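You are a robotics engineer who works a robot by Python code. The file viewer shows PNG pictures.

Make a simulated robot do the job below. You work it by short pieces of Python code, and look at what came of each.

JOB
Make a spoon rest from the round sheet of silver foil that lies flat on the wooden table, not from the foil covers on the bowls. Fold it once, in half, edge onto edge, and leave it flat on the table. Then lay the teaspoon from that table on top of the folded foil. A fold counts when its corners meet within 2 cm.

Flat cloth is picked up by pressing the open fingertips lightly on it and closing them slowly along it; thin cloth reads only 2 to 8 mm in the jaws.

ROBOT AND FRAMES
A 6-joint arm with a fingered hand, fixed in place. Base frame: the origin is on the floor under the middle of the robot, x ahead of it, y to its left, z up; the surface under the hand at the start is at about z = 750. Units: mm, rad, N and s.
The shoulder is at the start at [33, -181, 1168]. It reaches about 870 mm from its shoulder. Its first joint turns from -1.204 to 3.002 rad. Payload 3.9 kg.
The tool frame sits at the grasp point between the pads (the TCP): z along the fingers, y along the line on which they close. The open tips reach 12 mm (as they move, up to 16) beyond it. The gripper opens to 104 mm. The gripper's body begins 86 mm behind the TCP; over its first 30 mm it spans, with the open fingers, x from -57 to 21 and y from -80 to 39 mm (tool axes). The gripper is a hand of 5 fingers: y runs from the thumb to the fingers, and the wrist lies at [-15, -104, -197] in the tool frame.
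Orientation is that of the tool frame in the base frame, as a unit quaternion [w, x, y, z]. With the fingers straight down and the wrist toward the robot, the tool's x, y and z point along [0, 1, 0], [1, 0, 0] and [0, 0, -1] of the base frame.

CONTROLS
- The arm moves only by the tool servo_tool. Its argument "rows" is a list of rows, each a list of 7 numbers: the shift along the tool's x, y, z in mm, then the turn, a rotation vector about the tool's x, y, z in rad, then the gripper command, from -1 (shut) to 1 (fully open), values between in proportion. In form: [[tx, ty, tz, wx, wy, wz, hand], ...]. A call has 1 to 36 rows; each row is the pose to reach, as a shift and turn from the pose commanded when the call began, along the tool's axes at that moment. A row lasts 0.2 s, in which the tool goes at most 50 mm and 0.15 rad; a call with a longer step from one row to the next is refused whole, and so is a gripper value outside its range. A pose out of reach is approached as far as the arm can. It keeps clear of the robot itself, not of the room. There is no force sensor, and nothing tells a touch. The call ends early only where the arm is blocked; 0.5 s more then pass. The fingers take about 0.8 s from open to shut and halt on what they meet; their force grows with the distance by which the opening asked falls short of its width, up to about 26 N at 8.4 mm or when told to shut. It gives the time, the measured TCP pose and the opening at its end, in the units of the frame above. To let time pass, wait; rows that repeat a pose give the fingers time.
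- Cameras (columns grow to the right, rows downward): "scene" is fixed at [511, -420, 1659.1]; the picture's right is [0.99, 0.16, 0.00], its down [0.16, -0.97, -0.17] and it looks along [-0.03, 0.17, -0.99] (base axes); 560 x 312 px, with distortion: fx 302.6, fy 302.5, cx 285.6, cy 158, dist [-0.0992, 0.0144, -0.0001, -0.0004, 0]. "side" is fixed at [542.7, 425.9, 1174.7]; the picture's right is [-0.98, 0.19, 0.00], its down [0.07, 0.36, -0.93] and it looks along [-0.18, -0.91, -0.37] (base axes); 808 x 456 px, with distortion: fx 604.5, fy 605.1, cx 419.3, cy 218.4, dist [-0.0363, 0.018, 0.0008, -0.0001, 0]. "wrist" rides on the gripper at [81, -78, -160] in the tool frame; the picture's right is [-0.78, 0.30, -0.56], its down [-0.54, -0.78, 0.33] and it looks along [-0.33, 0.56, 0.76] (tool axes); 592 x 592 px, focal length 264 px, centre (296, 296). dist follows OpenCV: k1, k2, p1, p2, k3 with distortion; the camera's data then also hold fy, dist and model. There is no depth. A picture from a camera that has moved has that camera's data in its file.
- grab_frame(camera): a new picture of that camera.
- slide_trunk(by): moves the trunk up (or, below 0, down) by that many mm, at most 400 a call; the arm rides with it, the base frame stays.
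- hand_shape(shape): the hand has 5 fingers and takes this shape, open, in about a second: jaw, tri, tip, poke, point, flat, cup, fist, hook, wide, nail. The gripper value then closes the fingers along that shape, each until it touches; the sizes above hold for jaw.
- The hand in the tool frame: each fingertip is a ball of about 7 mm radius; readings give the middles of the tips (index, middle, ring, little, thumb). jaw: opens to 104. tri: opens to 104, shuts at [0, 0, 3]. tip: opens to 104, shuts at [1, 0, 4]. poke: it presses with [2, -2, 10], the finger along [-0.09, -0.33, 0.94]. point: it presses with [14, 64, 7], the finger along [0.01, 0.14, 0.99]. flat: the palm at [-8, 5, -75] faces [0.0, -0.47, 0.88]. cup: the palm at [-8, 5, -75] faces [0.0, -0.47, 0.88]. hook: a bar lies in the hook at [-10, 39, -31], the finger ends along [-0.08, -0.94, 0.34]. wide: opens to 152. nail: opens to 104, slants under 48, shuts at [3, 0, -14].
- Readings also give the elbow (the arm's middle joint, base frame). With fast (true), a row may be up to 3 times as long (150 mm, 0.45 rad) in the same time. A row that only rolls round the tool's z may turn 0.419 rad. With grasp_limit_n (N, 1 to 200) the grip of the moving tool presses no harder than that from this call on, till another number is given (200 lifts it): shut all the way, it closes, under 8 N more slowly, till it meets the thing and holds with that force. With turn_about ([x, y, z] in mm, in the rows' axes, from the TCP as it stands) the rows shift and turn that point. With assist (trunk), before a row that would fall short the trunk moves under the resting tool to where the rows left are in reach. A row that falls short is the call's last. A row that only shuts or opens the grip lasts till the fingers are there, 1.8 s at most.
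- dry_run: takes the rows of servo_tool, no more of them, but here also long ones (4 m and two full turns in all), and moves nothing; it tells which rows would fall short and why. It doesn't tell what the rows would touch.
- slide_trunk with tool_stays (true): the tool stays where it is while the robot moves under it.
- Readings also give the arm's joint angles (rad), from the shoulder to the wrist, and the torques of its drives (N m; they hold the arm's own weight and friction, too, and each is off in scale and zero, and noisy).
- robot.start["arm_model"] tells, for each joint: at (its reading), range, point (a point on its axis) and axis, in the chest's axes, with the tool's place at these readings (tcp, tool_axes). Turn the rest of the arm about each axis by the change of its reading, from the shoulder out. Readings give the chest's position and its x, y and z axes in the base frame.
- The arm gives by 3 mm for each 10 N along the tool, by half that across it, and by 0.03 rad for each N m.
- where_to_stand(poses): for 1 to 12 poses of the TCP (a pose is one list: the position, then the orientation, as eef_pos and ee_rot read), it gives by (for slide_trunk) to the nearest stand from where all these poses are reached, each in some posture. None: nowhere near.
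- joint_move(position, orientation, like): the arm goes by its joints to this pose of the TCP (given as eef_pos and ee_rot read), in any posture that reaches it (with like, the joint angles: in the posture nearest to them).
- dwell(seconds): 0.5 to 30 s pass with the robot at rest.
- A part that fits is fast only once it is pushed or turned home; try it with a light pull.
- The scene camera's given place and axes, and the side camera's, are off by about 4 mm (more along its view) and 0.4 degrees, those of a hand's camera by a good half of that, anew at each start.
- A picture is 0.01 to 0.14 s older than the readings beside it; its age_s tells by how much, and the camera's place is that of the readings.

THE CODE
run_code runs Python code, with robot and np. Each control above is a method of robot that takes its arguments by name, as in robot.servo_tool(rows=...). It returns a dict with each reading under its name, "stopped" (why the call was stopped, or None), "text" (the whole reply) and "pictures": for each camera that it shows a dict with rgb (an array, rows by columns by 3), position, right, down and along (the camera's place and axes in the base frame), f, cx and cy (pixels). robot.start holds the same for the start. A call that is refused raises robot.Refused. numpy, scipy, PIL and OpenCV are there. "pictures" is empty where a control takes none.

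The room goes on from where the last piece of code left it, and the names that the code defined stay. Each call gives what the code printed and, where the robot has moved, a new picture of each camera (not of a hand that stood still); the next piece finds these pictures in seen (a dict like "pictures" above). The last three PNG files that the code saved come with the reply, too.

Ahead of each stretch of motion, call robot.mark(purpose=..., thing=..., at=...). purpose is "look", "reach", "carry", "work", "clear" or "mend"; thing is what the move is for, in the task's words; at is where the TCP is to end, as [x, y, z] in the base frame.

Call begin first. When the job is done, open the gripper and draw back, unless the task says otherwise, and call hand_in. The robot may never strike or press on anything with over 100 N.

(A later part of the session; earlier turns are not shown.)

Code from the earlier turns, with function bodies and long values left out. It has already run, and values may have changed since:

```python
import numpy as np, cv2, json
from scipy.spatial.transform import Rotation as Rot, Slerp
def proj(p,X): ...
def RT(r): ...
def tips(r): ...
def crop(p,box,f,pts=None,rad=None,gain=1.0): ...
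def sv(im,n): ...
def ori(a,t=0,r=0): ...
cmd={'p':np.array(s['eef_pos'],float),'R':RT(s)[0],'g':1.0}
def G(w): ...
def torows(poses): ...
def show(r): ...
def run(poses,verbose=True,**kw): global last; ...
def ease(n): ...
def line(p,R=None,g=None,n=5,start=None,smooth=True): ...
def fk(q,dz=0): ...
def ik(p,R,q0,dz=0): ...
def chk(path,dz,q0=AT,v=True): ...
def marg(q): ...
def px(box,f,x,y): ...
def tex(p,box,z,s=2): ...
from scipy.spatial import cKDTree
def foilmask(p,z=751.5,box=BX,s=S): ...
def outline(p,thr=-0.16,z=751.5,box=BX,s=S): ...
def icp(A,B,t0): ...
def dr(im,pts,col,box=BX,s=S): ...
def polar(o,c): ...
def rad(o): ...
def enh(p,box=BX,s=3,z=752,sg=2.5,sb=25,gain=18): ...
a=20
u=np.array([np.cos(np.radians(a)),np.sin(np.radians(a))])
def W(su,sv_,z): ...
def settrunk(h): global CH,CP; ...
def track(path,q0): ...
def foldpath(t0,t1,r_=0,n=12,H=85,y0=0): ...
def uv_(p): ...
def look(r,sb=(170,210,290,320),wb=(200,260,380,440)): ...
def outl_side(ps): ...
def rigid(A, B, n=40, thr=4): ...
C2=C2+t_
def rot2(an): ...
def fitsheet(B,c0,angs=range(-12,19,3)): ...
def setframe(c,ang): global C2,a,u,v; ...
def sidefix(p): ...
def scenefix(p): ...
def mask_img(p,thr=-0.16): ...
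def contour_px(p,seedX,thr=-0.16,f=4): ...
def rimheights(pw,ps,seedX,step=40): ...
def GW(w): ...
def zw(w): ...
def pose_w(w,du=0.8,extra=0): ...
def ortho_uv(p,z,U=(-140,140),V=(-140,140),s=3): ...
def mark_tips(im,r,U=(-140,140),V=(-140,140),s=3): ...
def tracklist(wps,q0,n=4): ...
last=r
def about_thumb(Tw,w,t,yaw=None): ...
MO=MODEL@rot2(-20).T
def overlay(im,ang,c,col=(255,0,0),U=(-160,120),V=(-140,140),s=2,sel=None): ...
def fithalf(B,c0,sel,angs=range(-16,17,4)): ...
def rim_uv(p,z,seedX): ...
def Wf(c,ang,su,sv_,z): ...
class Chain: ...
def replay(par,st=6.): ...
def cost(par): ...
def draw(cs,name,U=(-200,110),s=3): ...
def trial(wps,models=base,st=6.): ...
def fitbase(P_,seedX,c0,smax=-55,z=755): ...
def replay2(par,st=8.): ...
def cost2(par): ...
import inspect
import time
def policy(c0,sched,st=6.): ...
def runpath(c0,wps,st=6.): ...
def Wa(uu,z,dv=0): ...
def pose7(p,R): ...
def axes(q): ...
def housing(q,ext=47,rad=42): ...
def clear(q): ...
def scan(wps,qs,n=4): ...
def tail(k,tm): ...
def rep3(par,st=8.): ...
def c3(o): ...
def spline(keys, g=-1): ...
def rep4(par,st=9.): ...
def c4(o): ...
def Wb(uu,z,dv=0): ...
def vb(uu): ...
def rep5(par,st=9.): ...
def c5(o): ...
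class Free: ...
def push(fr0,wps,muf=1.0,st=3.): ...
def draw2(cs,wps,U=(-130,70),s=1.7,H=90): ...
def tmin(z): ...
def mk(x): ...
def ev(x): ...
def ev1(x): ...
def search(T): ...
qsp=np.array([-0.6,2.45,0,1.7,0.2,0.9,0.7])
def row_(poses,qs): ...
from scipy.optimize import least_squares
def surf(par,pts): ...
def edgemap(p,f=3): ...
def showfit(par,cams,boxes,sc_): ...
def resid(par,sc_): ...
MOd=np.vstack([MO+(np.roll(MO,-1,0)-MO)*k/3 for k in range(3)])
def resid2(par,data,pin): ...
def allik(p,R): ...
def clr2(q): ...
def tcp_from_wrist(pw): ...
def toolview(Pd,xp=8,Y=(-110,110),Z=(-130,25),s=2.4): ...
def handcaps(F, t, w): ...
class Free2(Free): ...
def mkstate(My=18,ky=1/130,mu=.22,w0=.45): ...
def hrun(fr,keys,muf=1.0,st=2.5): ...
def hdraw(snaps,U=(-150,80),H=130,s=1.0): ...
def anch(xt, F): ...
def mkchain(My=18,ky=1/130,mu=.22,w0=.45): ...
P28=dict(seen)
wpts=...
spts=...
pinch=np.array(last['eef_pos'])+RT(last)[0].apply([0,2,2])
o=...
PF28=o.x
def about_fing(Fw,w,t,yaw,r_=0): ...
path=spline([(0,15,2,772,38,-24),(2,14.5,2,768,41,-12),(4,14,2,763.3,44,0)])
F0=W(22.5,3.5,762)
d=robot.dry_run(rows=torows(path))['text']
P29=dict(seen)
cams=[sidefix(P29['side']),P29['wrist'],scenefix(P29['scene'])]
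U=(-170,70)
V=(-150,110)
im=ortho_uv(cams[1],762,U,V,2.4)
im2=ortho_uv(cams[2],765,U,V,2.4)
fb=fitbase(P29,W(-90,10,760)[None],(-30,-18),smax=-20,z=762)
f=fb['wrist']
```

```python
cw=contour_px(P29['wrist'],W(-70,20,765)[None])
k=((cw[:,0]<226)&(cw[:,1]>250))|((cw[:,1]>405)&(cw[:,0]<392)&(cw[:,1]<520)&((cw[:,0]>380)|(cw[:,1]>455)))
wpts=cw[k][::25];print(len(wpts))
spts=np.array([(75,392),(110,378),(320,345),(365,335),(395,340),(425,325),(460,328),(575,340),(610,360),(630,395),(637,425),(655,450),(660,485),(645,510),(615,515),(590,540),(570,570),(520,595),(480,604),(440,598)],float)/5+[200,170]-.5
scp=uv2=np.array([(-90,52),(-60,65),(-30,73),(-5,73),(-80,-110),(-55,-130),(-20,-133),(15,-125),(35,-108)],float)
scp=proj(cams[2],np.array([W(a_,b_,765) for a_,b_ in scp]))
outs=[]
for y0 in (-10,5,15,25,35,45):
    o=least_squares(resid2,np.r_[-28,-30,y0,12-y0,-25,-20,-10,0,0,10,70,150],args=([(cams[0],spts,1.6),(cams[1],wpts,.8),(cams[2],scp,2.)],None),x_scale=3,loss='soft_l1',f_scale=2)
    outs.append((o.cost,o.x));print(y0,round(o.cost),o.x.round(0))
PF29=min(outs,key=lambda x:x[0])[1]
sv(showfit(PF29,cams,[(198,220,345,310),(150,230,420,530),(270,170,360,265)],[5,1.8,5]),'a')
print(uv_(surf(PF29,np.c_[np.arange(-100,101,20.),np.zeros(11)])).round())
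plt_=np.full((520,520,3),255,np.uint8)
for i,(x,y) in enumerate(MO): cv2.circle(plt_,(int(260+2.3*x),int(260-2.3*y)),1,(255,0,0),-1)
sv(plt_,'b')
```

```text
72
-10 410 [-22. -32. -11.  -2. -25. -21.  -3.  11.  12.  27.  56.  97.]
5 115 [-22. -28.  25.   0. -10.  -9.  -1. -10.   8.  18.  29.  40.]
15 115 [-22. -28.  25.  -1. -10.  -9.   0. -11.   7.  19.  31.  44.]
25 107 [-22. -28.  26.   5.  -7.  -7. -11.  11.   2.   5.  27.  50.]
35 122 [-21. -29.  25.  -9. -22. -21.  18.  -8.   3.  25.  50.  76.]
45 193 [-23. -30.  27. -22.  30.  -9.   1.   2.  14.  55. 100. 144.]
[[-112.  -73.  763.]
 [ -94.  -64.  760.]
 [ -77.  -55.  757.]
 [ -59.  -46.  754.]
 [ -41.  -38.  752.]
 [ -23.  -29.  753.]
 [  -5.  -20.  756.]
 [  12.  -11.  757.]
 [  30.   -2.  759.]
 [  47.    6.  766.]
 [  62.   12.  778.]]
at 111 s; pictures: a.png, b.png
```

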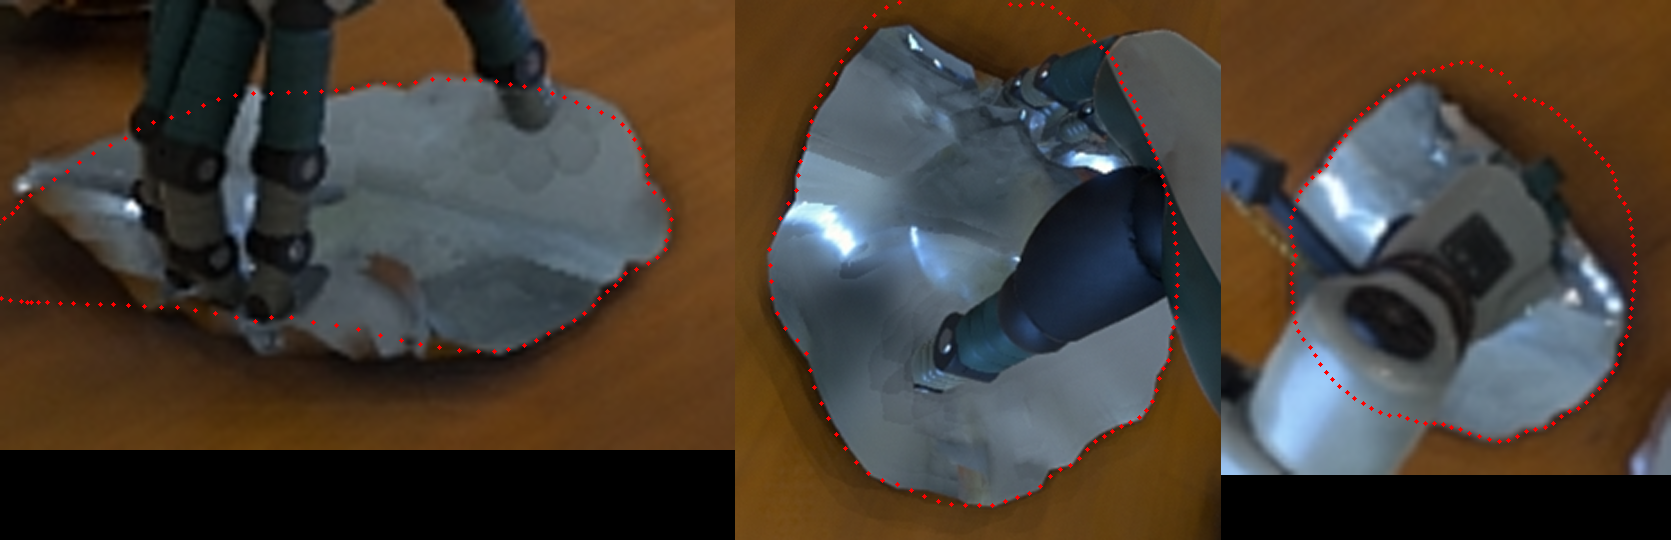

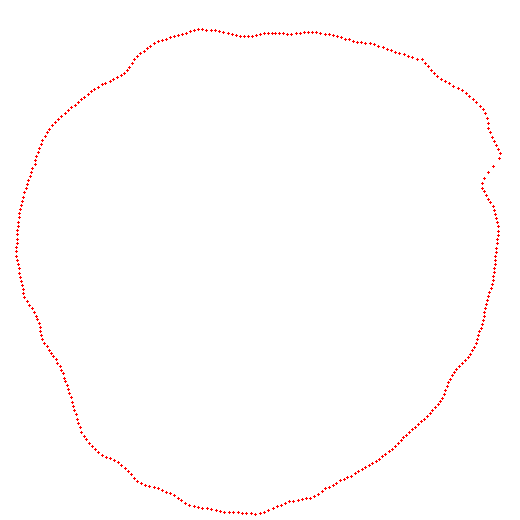

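```python
import linecache
ks=[k for k in linecache.cache if not k.endswith('.py')]
print(len(ks),ks[:3])
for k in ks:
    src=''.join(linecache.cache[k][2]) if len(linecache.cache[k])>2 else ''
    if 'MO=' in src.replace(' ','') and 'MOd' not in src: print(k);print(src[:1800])
T_=cKDTree(MOd)
for an in range(-45,46,5):
    best=None
    for off in range(-8,9):
        n=np.array([np.cos(np.radians(an)),np.sin(np.radians(an))]);d=MO@n-off;A=MO[d>0];M_=A-2*np.outer(A@n-off,n)
        e=T_.query(M_)[0]
        if best is None or e.max()<best[0]: best=(round(e.max(),1),round(e.mean(),1),off)
    print(an,best,end=' | ')
```

```text
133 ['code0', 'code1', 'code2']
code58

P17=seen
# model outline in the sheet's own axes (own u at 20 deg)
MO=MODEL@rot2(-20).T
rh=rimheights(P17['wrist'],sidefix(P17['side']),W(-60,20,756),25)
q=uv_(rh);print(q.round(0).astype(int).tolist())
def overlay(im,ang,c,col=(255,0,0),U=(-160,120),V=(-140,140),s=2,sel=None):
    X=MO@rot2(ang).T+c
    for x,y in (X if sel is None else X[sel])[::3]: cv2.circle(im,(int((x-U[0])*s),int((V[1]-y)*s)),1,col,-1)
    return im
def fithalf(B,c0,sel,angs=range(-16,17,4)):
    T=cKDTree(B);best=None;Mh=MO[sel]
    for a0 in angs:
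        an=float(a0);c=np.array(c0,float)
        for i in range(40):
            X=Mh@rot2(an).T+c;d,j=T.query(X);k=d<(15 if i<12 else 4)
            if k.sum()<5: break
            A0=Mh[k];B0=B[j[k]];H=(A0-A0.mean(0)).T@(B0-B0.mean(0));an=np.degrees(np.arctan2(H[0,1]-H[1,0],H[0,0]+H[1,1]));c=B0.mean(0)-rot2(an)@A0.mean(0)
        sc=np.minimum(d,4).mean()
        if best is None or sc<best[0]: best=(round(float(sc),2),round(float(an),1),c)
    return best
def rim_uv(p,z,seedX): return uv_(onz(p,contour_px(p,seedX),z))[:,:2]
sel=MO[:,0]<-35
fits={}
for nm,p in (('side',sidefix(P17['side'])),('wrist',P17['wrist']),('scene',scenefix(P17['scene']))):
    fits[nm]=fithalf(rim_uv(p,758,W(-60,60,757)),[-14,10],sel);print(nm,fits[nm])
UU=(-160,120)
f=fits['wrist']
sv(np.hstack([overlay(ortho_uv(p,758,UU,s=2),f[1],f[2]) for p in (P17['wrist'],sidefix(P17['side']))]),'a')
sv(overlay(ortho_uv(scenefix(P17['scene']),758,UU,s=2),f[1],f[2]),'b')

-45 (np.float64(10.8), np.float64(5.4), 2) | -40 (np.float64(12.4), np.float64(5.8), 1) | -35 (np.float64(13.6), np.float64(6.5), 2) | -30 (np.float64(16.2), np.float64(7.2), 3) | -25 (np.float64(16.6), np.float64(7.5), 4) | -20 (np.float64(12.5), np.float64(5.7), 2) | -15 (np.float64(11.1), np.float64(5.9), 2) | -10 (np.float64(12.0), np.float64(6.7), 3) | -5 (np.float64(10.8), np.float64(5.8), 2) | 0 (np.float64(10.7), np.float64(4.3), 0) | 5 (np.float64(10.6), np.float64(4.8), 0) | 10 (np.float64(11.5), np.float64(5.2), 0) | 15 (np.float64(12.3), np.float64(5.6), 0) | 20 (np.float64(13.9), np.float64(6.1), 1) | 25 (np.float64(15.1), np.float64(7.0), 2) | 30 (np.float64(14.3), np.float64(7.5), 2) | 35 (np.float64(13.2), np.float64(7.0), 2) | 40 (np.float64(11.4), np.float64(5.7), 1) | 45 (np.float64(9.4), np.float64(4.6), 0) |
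at 111 s; pictures: none, as the robot has not moved
```

```python
cS=W(-22.5,-28.5,0)[:2];setframe(cS,52);print(C2,a,uv_(tips(last)).round(1))
ERR=np.array([-2.3,0.8,2.0])
def tipM(w): return np.array([-11.1,7+0.495*w,4.0+0.007*w])
def tipT(w): return np.array([0.3,-(8+0.49*w),3.0-0.007*w])
def straddle(Tw,zf,w,yaw,r_):
    # thumb tip at Tw (actual), middle fingertip at height zf
    ts=np.linspace(-25,25,501);dz=[(ori(yaw,t,r_).apply(tipM(w)-tipT(w)))[2] for t in ts[::10]]
    t=float(np.interp(-(zf-Tw[2]),-np.array(dz),ts[::10]));R=ori(yaw,t,r_)
    return (np.array(Tw)-R.apply(tipT(w))-ERR,R,G(w))
Fm=tips(last)[1]
p_,R_,g_=straddle(W(-68,20,757.5),759.5,104,52,7);dlt=Fm-(p_+ERR+R_.apply(tipM(104)));T0=W(-68,20,757.5)+np.r_[dlt[:2],0];print(uv_(T0[None]))
goal=straddle(T0,759.5,104,52,7)
path=line(goal[0],goal[1],1,4)
print([(q.round(1).tolist(),np.round(clr2(q)).tolist()) for q in allik(goal[0],goal[1])])
d=robot.dry_run(rows=torows(path))['text'];print(d)
if d.startswith('every row'):
    robot.mark(purpose='work',thing='fold the round foil in half',at=list(map(float,goal[0])))
    r=run(path);print(uv_(tips(r)).round(1))
    P30={c:robot.grab_frame(camera=c)['pictures'][c] for c in ['side','wrist']}
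    path=[straddle(T0-np.r_[u*.6*i,0],759.5,104-3.6*i,52,7) for i in range(1,8)]
    r=run(path,grasp_limit_n=5);print(uv_(tips(r)).round(1))
    ps,pw=look(r,(195,210,345,320),(130,220,420,530))
    sv(np.hstack([crop(P30['wrist'],(130,220,420,530),2,None,7,1.3),crop(pw,(130,220,420,530),2,None,7,1.3)]),'c')
```

```text
[ 620.5 -436.3] 52 [[ 51.   27.2 764.5]
 [ 49.5   9.6 762.9]
 [ 48.2  -7.5 766.7]
 [ 43.5 -21.2 786.3]
 [-65.   33.2 779.8]]
[[-68.   20.6 757.5]]
[([1.2, 0.7, 0.0, 0.4, -2.1, 1.6, 1.6], [117.0, 128.0])]
every row is in reach
fingertips at the last pose, as now bent (base frame): [[631.0, -383.0, 763.0], [645.0, -392.0, 759.0], [658.0, -403.0, 760.0], [668.0, -418.0, 776.0], [564.0, -479.0, 757.0]]
t 113.0 stopped None pos [ 599.7 -431.8  763. ] err [-1.7  0.3  2.4] roterr(deg) [0.2 0.2 0.3] w 98.0
 tips tool [[6.5, 58.0, 3.2], [-11.8, 58.7, 3.4], [-27.1, 59.5, 0.3], [-42.9, 54.1, -17.8], [0.3, -59.0, 2.3]]
 tips world [[629.8, -381.7, 763.5], [644.6, -392.1, 761.1], [657.4, -401.1, 762.2], [667.8, -417.0, 777.9], [563.2, -477.9, 757.8]]
 q [1.206, 0.7, 0.0, 0.415, -2.089, 1.625, 1.644] tau [16.52, 6.3, -0.31, 7.07, 1.74, 0.11, -0.07]
[[ 48.7  26.3 763.5]
 [ 49.6   8.2 761.1]
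 [ 50.4  -7.4 762.2]
 [ 44.3 -25.4 777.9]
 [-68.1  19.5 757.8]]
t 115.4 stopped None pos [ 590.2 -444.6  765.2] err [-1.   0.5  4.6] roterr(deg) [0.  0.3 0.3] w 92.9
 tips tool [[6.1, 51.7, 4.6], [-10.6, 53.3, 3.7], [-27.2, 50.7, 0.5], [-43.0, 49.2, -15.1], [0.2, -42.9, 5.2]]
 tips world [[616.7, -399.5, 764.3], [630.9, -408.4, 763.2], [642.6, -420.9, 764.1], [655.2, -433.4, 777.5], [563.5, -477.7, 757.7]]
 q [1.203, 0.726, 0.0, 0.401, -2.073, 1.637, 1.618] tau [13.25, 6.18, -0.36, 4.25, 0.63, -0.21, -0.27]
[[ 26.6  25.7 764.3]
 [ 28.3   9.  763.2]
 [ 25.7  -7.9 764.1]
 [ 23.6 -25.5 777.5]
 [-67.8  19.4 757.7]]
at 115 s; pictures: scene, wrist, side, a.png, b.png, c.png
```

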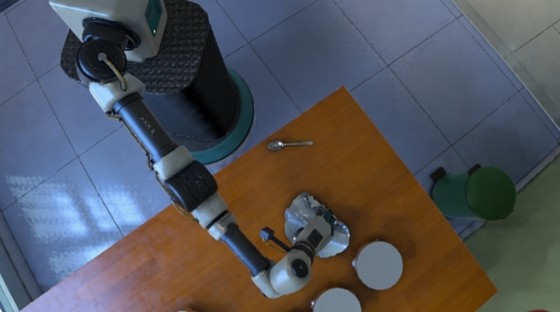

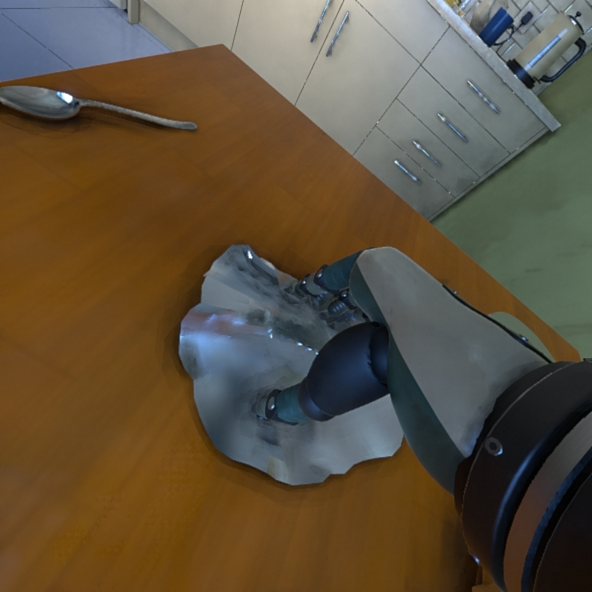

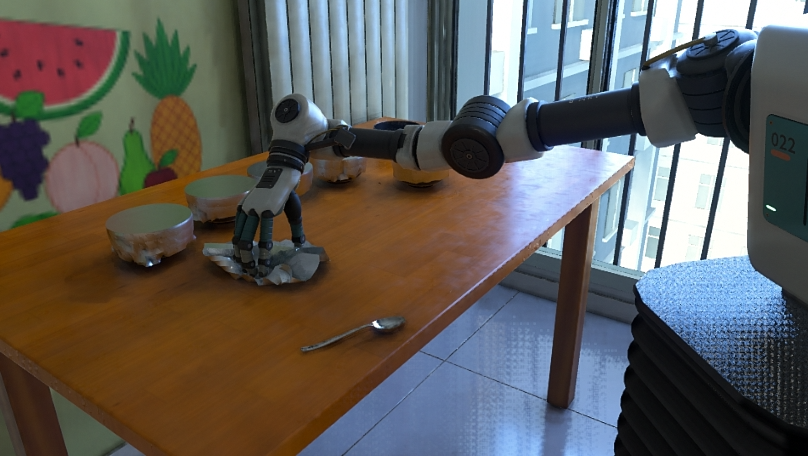

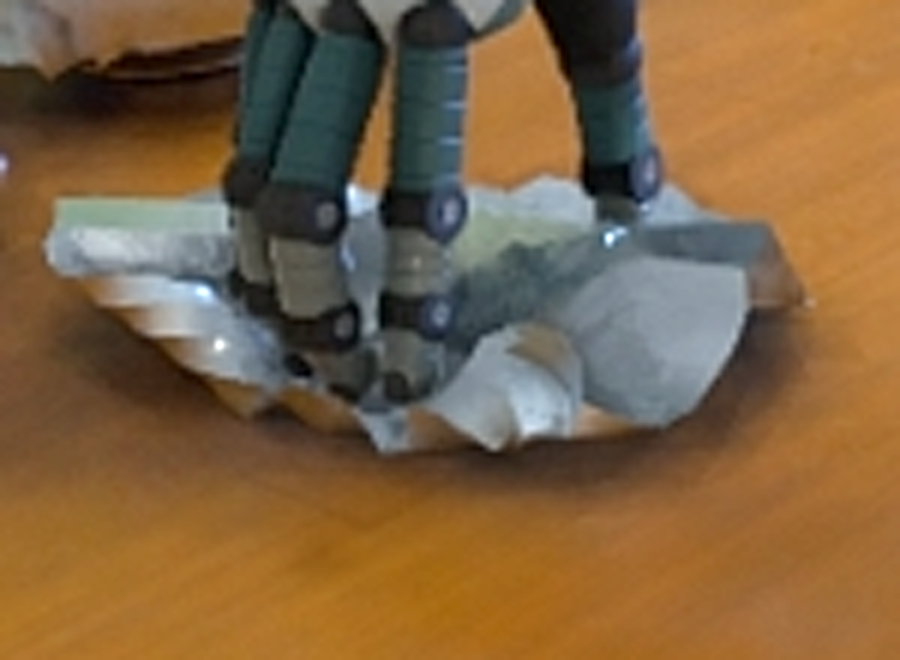

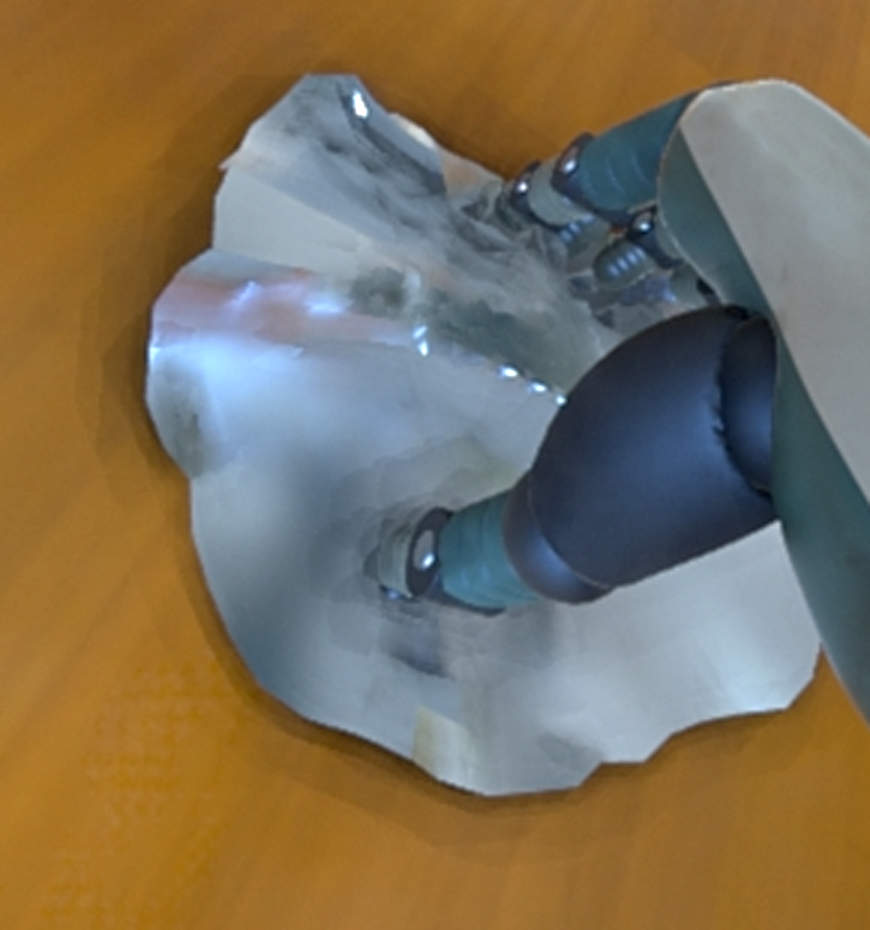

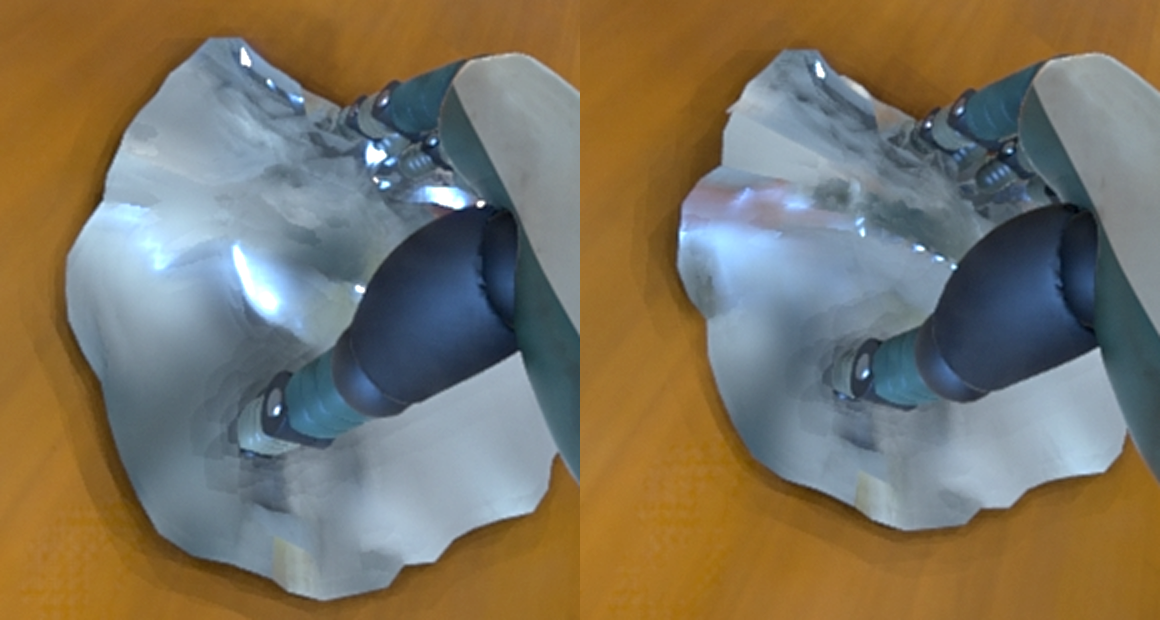

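```python
P31=dict(seen)
T1=T0-np.r_[u*2.0,0]
path=[straddle(T1,759,w_,52,5) for w_ in (84,90,96,101,104,104)]
hov=(W(-8,35,800),ori(50,-3,2))
path+=line(hov[0],hov[1],G(80),5,start=path[-1])
path[6]=(np.r_[path[5][0][:2],path[5][0][2]+8],path[6][1],1.0);path[7]=(np.r_[path[7][0][:2],782],path[7][1],1.0)
d=robot.dry_run(rows=torows(path))['text'];print(d)
if d.startswith('every row'):
    robot.mark(purpose='mend',thing='round sheet of foil',at=list(map(float,hov[0])))
    r=run(path,grasp_limit_n=200);print(uv_(tips(r)).round(1))
    ps,pw=look(r,(195,210,345,320),(130,220,420,530))
```

```text
every row is in reach
fingertips at the last pose, as now bent (base frame): [[615.0, -378.0, 799.0], [629.0, -388.0, 800.0], [640.0, -400.0, 803.0], [651.0, -412.0, 817.0], [559.0, -454.0, 794.0]]
t 118.8 stopped None pos [ 587.3 -420.9  803.2] err [-0.7  0.1  3.2] roterr(deg) [0.2 0.5 0.2] w 81.3
 tips tool [[5.8, 46.5, 4.6], [-11.3, 47.6, 3.6], [-26.9, 46.9, -0.1], [-43.0, 49.2, -15.1], [-0.2, -47.2, 2.8]]
 tips world [[612.6, -381.2, 801.2], [626.4, -391.4, 801.5], [638.0, -402.1, 804.5], [651.8, -411.6, 818.9], [557.3, -457.0, 798.0]]
 q [1.005, 0.768, 0.0, 0.848, -1.939, 1.634, 1.888] tau [15.62, 7.35, -0.32, 6.0, 1.56, -0.2, -0.12]
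[[ 38.5  40.2 801.2]
 [ 39.   23.  801.5]
 [ 37.7   7.3 804.5]
 [ 38.7  -9.5 818.9]
 [-55.3  37.1 798. ]]
at 119 s; pictures: scene, wrist, side, a.png, b.png
```

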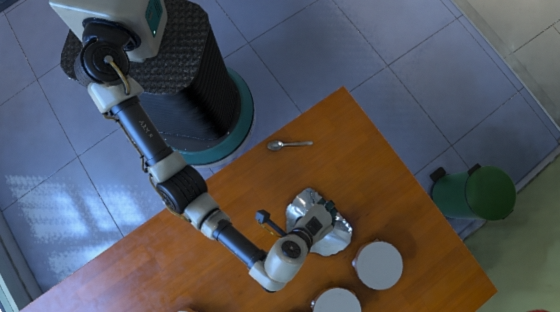

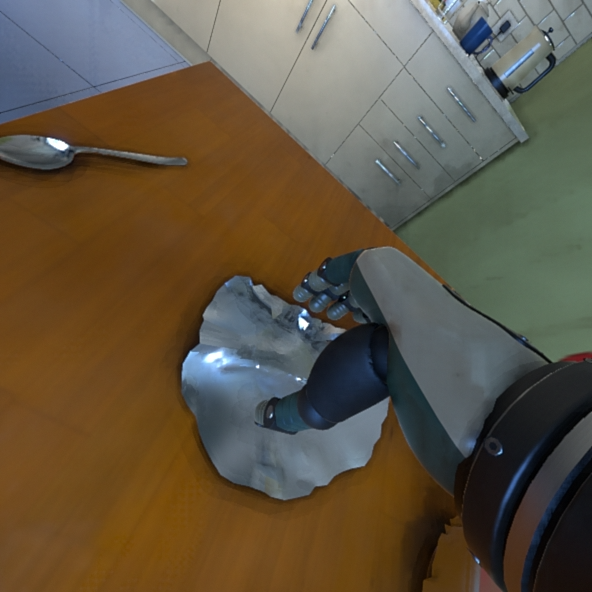

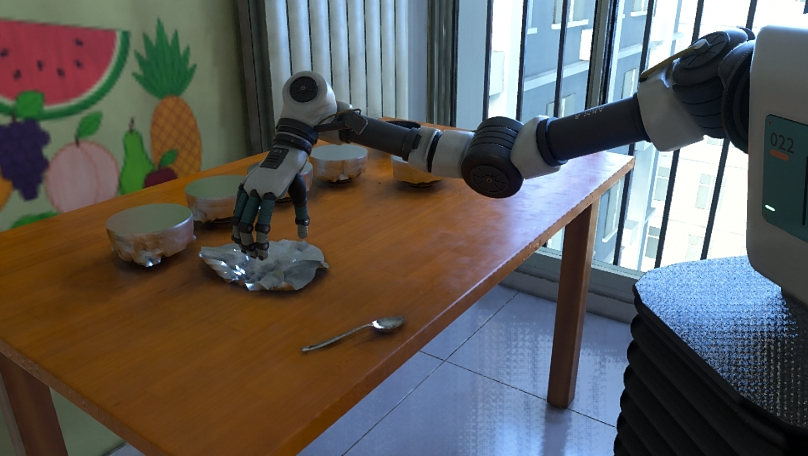

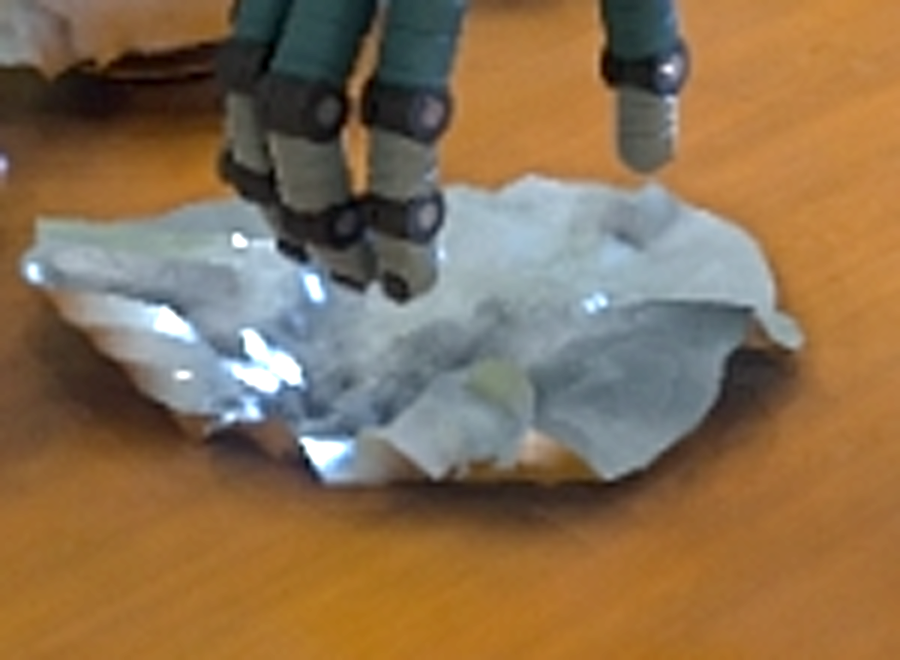

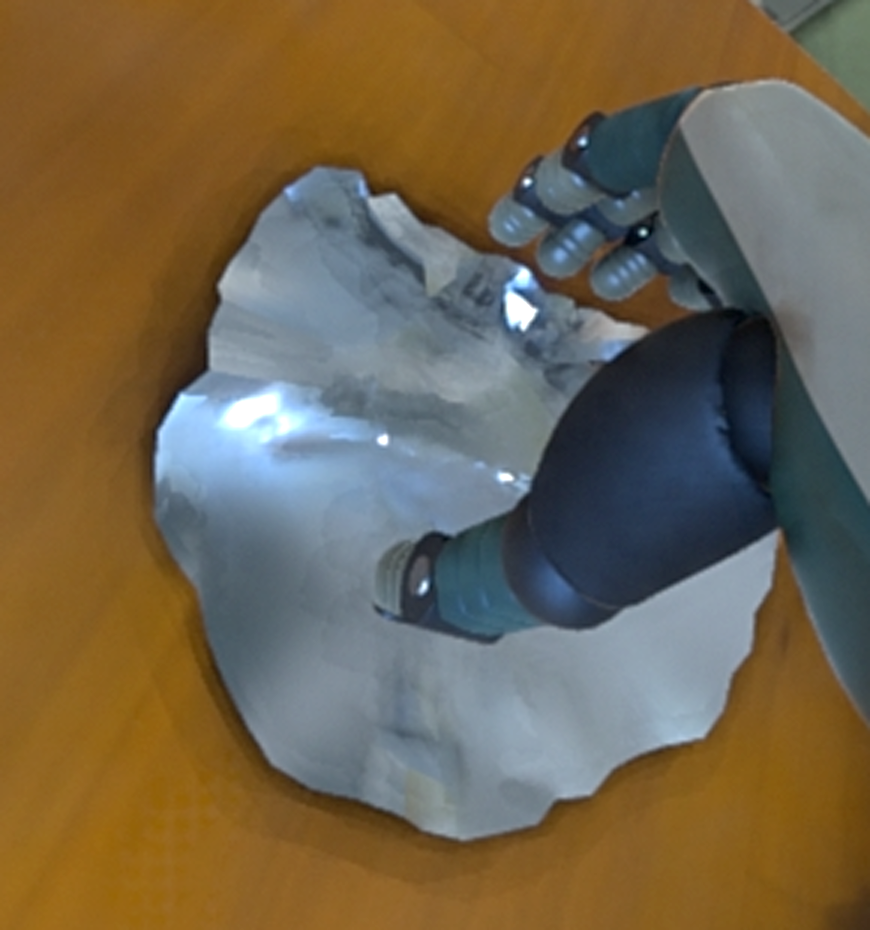

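```python
P32=dict(seen);cams=[sidefix(P32['side']),P32['wrist'],scenefix(P32['scene'])]
def avg(cam,n=6):
    ps_=[robot.grab_frame(camera=cam)['pictures'][cam] for i in range(n)];p=dict(ps_[0]);p['rgb']=np.mean([x['rgb'] for x in ps_],0).astype(np.uint8);return p
P32['wrist']=avg('wrist',4);P32['side']=avg('side',4);cams=[sidefix(P32['side']),P32['wrist'],scenefix(P32['scene'])]
sv(crop(P32['wrist'],(200,262,370,385),7,None,7,1.5),'a')
sv(crop(P32['side'],(195,235,335,302),9,None,7,1.7),'b')
U=(-130,100);V=(-125,125)
sv(np.hstack([ortho_uv(cams[1],762,U,V,2.6),ortho_uv(cams[2],765,U,V,2.6)]),'c')
```

```text
at 119 s; pictures: a.png, b.png, c.png
```

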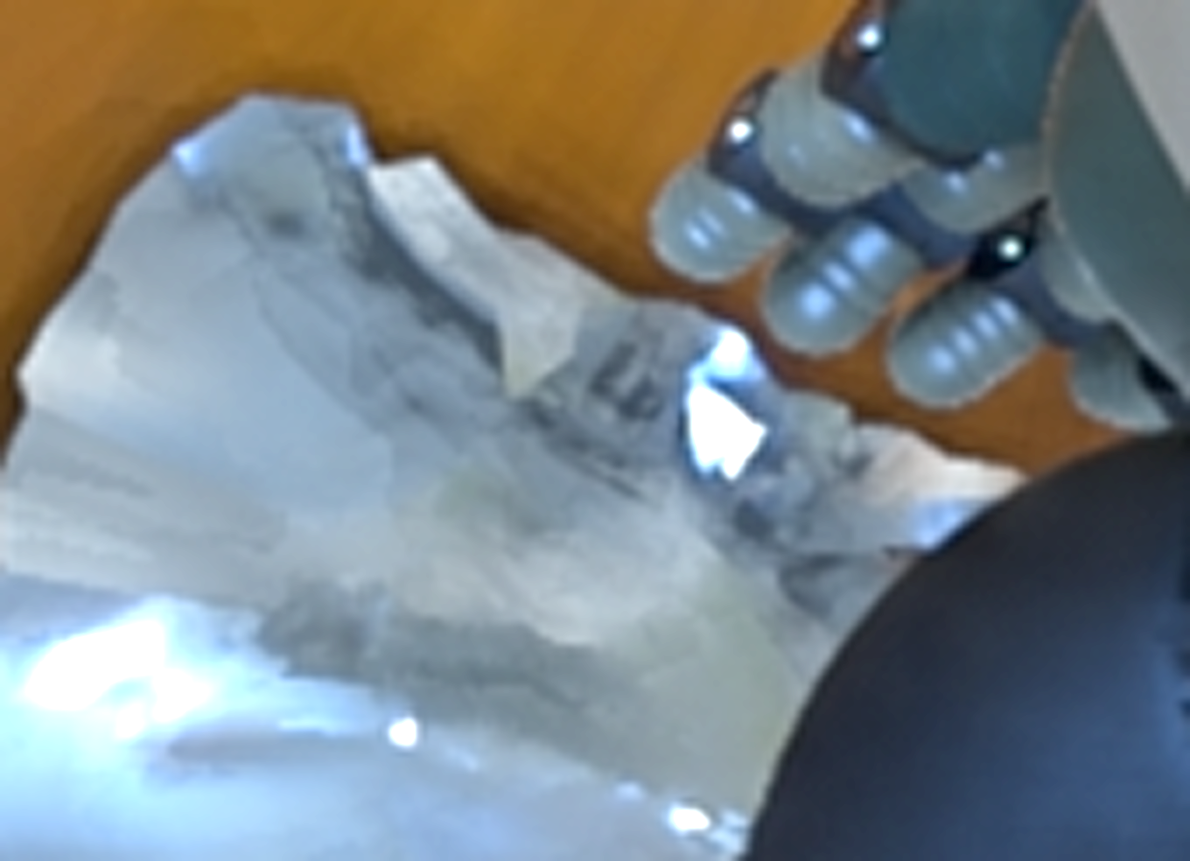

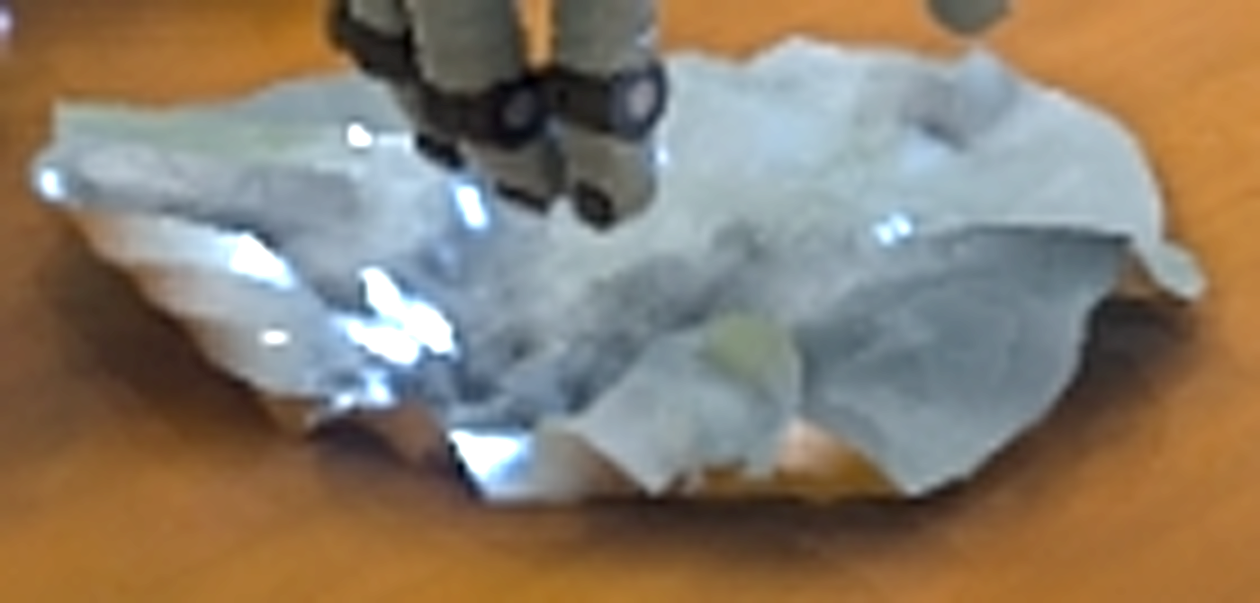

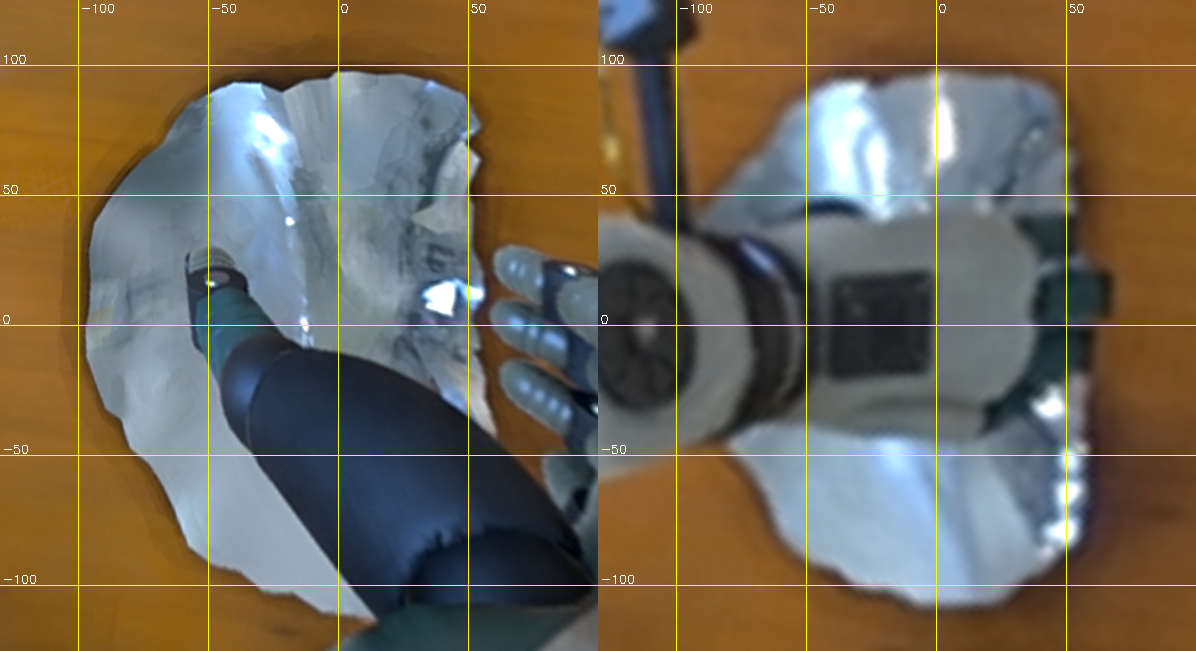

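```python
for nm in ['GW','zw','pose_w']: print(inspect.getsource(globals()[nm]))
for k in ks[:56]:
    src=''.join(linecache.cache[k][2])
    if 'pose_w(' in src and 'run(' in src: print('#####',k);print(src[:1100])
qh=np.array([-0.6,2.1,0,1.5,0.3,0.6,1.4])
def keyposes(c,al):
    f=lambda x,y,z=762:np.r_[np.array(c)+rot2(al)@[x,y],z]
    return {'pinch':(f(92,0,768),ori(al,-12)),'top':(f(10,0,855),ori(al,-20)),'land':(f(-95,0,770),ori(al,-25)),'rim':(f(-95,0),ori(al,0)),'L':(f(-20,85),ori(al,0)),'R':(f(-20,-85),ori(al,0)),'hemL':(f(35,60),ori(al,0)),'hemR':(f(35,-60),ori(al,0)),'spw':(f(-164,0),ori(al+90,-10,-10))}
t0=time.time()
for h in (-135,-95):
    settrunk(h)
    for c in [(560,-400),(590,-390),(600,-420),(620,-400)]:
        for al in (20,35):
            o=[]
            for nm,(p,R) in keyposes(c,al).items():
                q,e=ik(p,R,qsp if nm=='spw' else qh);o.append(f'{nm} {e:.0f}/{marg(q):.2f}')
            print(h,c,al,' '.join(o))
settrunk(-95);print(time.time()-t0)
```

```text
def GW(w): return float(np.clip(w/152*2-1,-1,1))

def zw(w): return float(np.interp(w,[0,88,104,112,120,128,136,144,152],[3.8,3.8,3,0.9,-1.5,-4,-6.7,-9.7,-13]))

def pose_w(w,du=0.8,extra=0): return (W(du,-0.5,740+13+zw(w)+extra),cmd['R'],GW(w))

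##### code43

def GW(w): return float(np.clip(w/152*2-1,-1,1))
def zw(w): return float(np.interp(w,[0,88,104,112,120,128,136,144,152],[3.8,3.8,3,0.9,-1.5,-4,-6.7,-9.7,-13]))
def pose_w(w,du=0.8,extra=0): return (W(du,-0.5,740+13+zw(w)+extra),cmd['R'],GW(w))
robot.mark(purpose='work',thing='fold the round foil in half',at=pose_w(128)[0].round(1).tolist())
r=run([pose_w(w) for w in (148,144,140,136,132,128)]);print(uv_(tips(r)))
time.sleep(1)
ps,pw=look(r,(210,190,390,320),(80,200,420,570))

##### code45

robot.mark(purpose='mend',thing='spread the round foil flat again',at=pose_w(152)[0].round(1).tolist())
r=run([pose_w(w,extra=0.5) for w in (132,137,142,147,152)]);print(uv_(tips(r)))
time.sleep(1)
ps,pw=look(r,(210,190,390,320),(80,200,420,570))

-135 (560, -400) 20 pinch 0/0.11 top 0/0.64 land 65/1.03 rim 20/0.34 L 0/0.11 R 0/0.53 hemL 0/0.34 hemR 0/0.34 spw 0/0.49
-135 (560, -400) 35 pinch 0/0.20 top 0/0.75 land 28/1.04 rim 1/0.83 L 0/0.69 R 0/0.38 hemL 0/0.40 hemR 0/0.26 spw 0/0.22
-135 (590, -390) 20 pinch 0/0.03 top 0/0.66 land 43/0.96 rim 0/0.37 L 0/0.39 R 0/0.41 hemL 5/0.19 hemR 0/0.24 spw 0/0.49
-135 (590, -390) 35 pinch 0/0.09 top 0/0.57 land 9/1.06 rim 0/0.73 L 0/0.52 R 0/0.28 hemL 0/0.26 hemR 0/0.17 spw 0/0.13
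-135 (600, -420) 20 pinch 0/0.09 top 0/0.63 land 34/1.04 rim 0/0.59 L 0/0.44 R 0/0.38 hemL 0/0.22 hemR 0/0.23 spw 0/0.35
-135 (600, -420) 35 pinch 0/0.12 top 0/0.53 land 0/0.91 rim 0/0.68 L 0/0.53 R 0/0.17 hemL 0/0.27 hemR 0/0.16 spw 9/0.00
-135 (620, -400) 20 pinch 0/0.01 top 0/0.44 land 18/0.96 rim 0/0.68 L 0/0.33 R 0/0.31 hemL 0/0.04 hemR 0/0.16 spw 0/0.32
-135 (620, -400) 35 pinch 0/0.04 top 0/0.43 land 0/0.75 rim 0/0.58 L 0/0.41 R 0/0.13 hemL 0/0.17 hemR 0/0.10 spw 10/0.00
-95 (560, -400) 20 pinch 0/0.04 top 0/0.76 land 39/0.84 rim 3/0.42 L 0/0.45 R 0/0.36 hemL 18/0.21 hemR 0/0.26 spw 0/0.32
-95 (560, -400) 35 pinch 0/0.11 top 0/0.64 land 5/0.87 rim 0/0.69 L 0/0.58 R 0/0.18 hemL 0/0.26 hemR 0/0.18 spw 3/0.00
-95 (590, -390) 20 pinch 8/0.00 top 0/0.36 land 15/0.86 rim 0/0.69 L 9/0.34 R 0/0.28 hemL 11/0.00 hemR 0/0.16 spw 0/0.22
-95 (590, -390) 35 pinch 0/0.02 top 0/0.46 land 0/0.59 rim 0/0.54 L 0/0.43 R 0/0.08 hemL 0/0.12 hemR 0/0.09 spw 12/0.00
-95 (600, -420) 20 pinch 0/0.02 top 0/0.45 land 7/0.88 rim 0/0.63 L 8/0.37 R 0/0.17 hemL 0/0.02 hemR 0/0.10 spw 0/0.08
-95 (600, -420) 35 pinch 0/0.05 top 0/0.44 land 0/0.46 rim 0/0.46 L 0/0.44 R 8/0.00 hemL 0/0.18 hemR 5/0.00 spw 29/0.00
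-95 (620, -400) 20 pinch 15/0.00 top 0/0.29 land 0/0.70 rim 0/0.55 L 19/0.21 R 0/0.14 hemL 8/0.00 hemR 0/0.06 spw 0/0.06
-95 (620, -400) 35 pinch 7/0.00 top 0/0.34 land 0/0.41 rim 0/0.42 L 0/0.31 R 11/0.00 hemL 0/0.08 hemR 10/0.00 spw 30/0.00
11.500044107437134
at 119 s; pictures: none, as the robot has not moved
```

```python
ERR=np.array([-1.2,0.2,2.6])
def wT(w): return np.array([0.3,-(7.5+0.497*w),zw(w)-0.8])
def wM(w): return np.array([-11.1,7+0.5*w,zw(w)])
def strw(Tw,zf,w,yaw,r_=0,TT=None,MM=None,GG=None):
    TT=TT or wT;MM=MM or wM;GG=GG or GW
    ts=np.linspace(-30,30,61);dz=[(ori(yaw,t,r_).apply(MM(w)-TT(w)))[2] for t in ts]
    t=float(np.interp(-(zf-Tw[2]),-np.array(dz),ts));R=ori(yaw,t,r_)
    return (np.array(Tw)-R.apply(TT(w))-ERR,R,GG(w))
yawL=48;TL=W(-58,64,755.5)
goal=strw(TL,757.5,54,yawL,4)
for w_ in (54,140):
    p,R,g=strw(TL,757.5,w_,yawL,4);print(uv_(p[None]).round(),[(q.round(1).tolist(),np.round(clr2(q)).tolist()) for q in allik(p,R)])
robot.mark(purpose='mend',thing='open out the flap of the round foil',at=list(map(float,goal[0])))
r=robot.hand_shape(shape='wide');last=r;cmd['g']=1.0;print(r['fingertips'])
p0=cmd['p'].copy();sl=Slerp([0,1],Rot.concatenate([cmd['R'],goal[1]]))
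path=[(np.r_[(p0+(goal[0]-p0)*k)[:2],z],sl(k),GW(w_)) for k,z,w_ in zip([.15,.45,.75,.93,1,1,1,1,1,1],[800,799,798,796,793,787,778,769,762,goal[0][2]],[126,100,76,58,48,54,54,54,54,54])]
d=robot.dry_run(rows=torows(path))['text'];print(d)
if d.startswith('every row'):
    r=run(path);print(uv_(tips(r)).round(1))
    ps,pw=look(r,(195,210,345,320),(130,220,420,530))
```

```text
[[-23.  60. 758.]] [([0.8, 0.8, 0.0, 0.9, -1.8, 1.5, 1.9], [116.0, 79.0]), ([-0.9, 2.2, 0.0, 1.3, 0.5, 0.8, 1.1], [121.0, 276.0])]
[[ 20.  58. 746.]] [([0.9, 0.7, 0.0, 0.9, -2.0, 1.5, 1.9], [109.0, 73.0]), ([-1.0, 2.4, 0.0, 1.2, 0.6, 0.8, 1.1], [114.0, 273.0])]
[[6.1, 81.1, -14.1], [-10.5, 81.6, -12.3], [-28.3, 81.8, -15.9], [-44.8, 74.4, -34.4], [0.2, -82.8, -14.1]]
every row is in reach
fingertips at the last pose, as now bent (base frame): [[608.0, -355.0, 778.0], [620.0, -366.0, 774.0], [633.0, -377.0, 777.0], [641.0, -396.0, 794.0], [502.0, -481.0, 769.0]]
t 122.2 stopped None pos [ 557.9 -418.   763.5] err [-0.9 -0.2  5.8] roterr(deg) [-0.3  0.1  0.2] w 55.3
 tips tool [[5.5, 34.8, 3.5], [-11.2, 34.3, 4.2], [-27.0, 35.1, 0.2], [-41.6, 36.6, -12.2], [0.3, -36.3, 2.7]]
 tips world [[576.9, -388.2, 762.0], [589.0, -399.6, 760.2], [601.4, -409.8, 763.1], [613.5, -419.3, 774.6], [533.4, -444.6, 759.1]]
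 q [0.819, 0.81, 0.0, 0.96, -1.826, 1.553, 1.936] tau [11.05, 6.94, -0.36, 3.42, 0.8, -0.33, -0.19]
[[ 11.   64.  762. ]
 [  9.5  47.5 760.2]
 [  9.1  31.4 763.1]
 [  9.1  16.  774.6]
 [-60.2  63.5 759.1]]
at 122 s; pictures: scene, wrist, side, a.png, b.png
```

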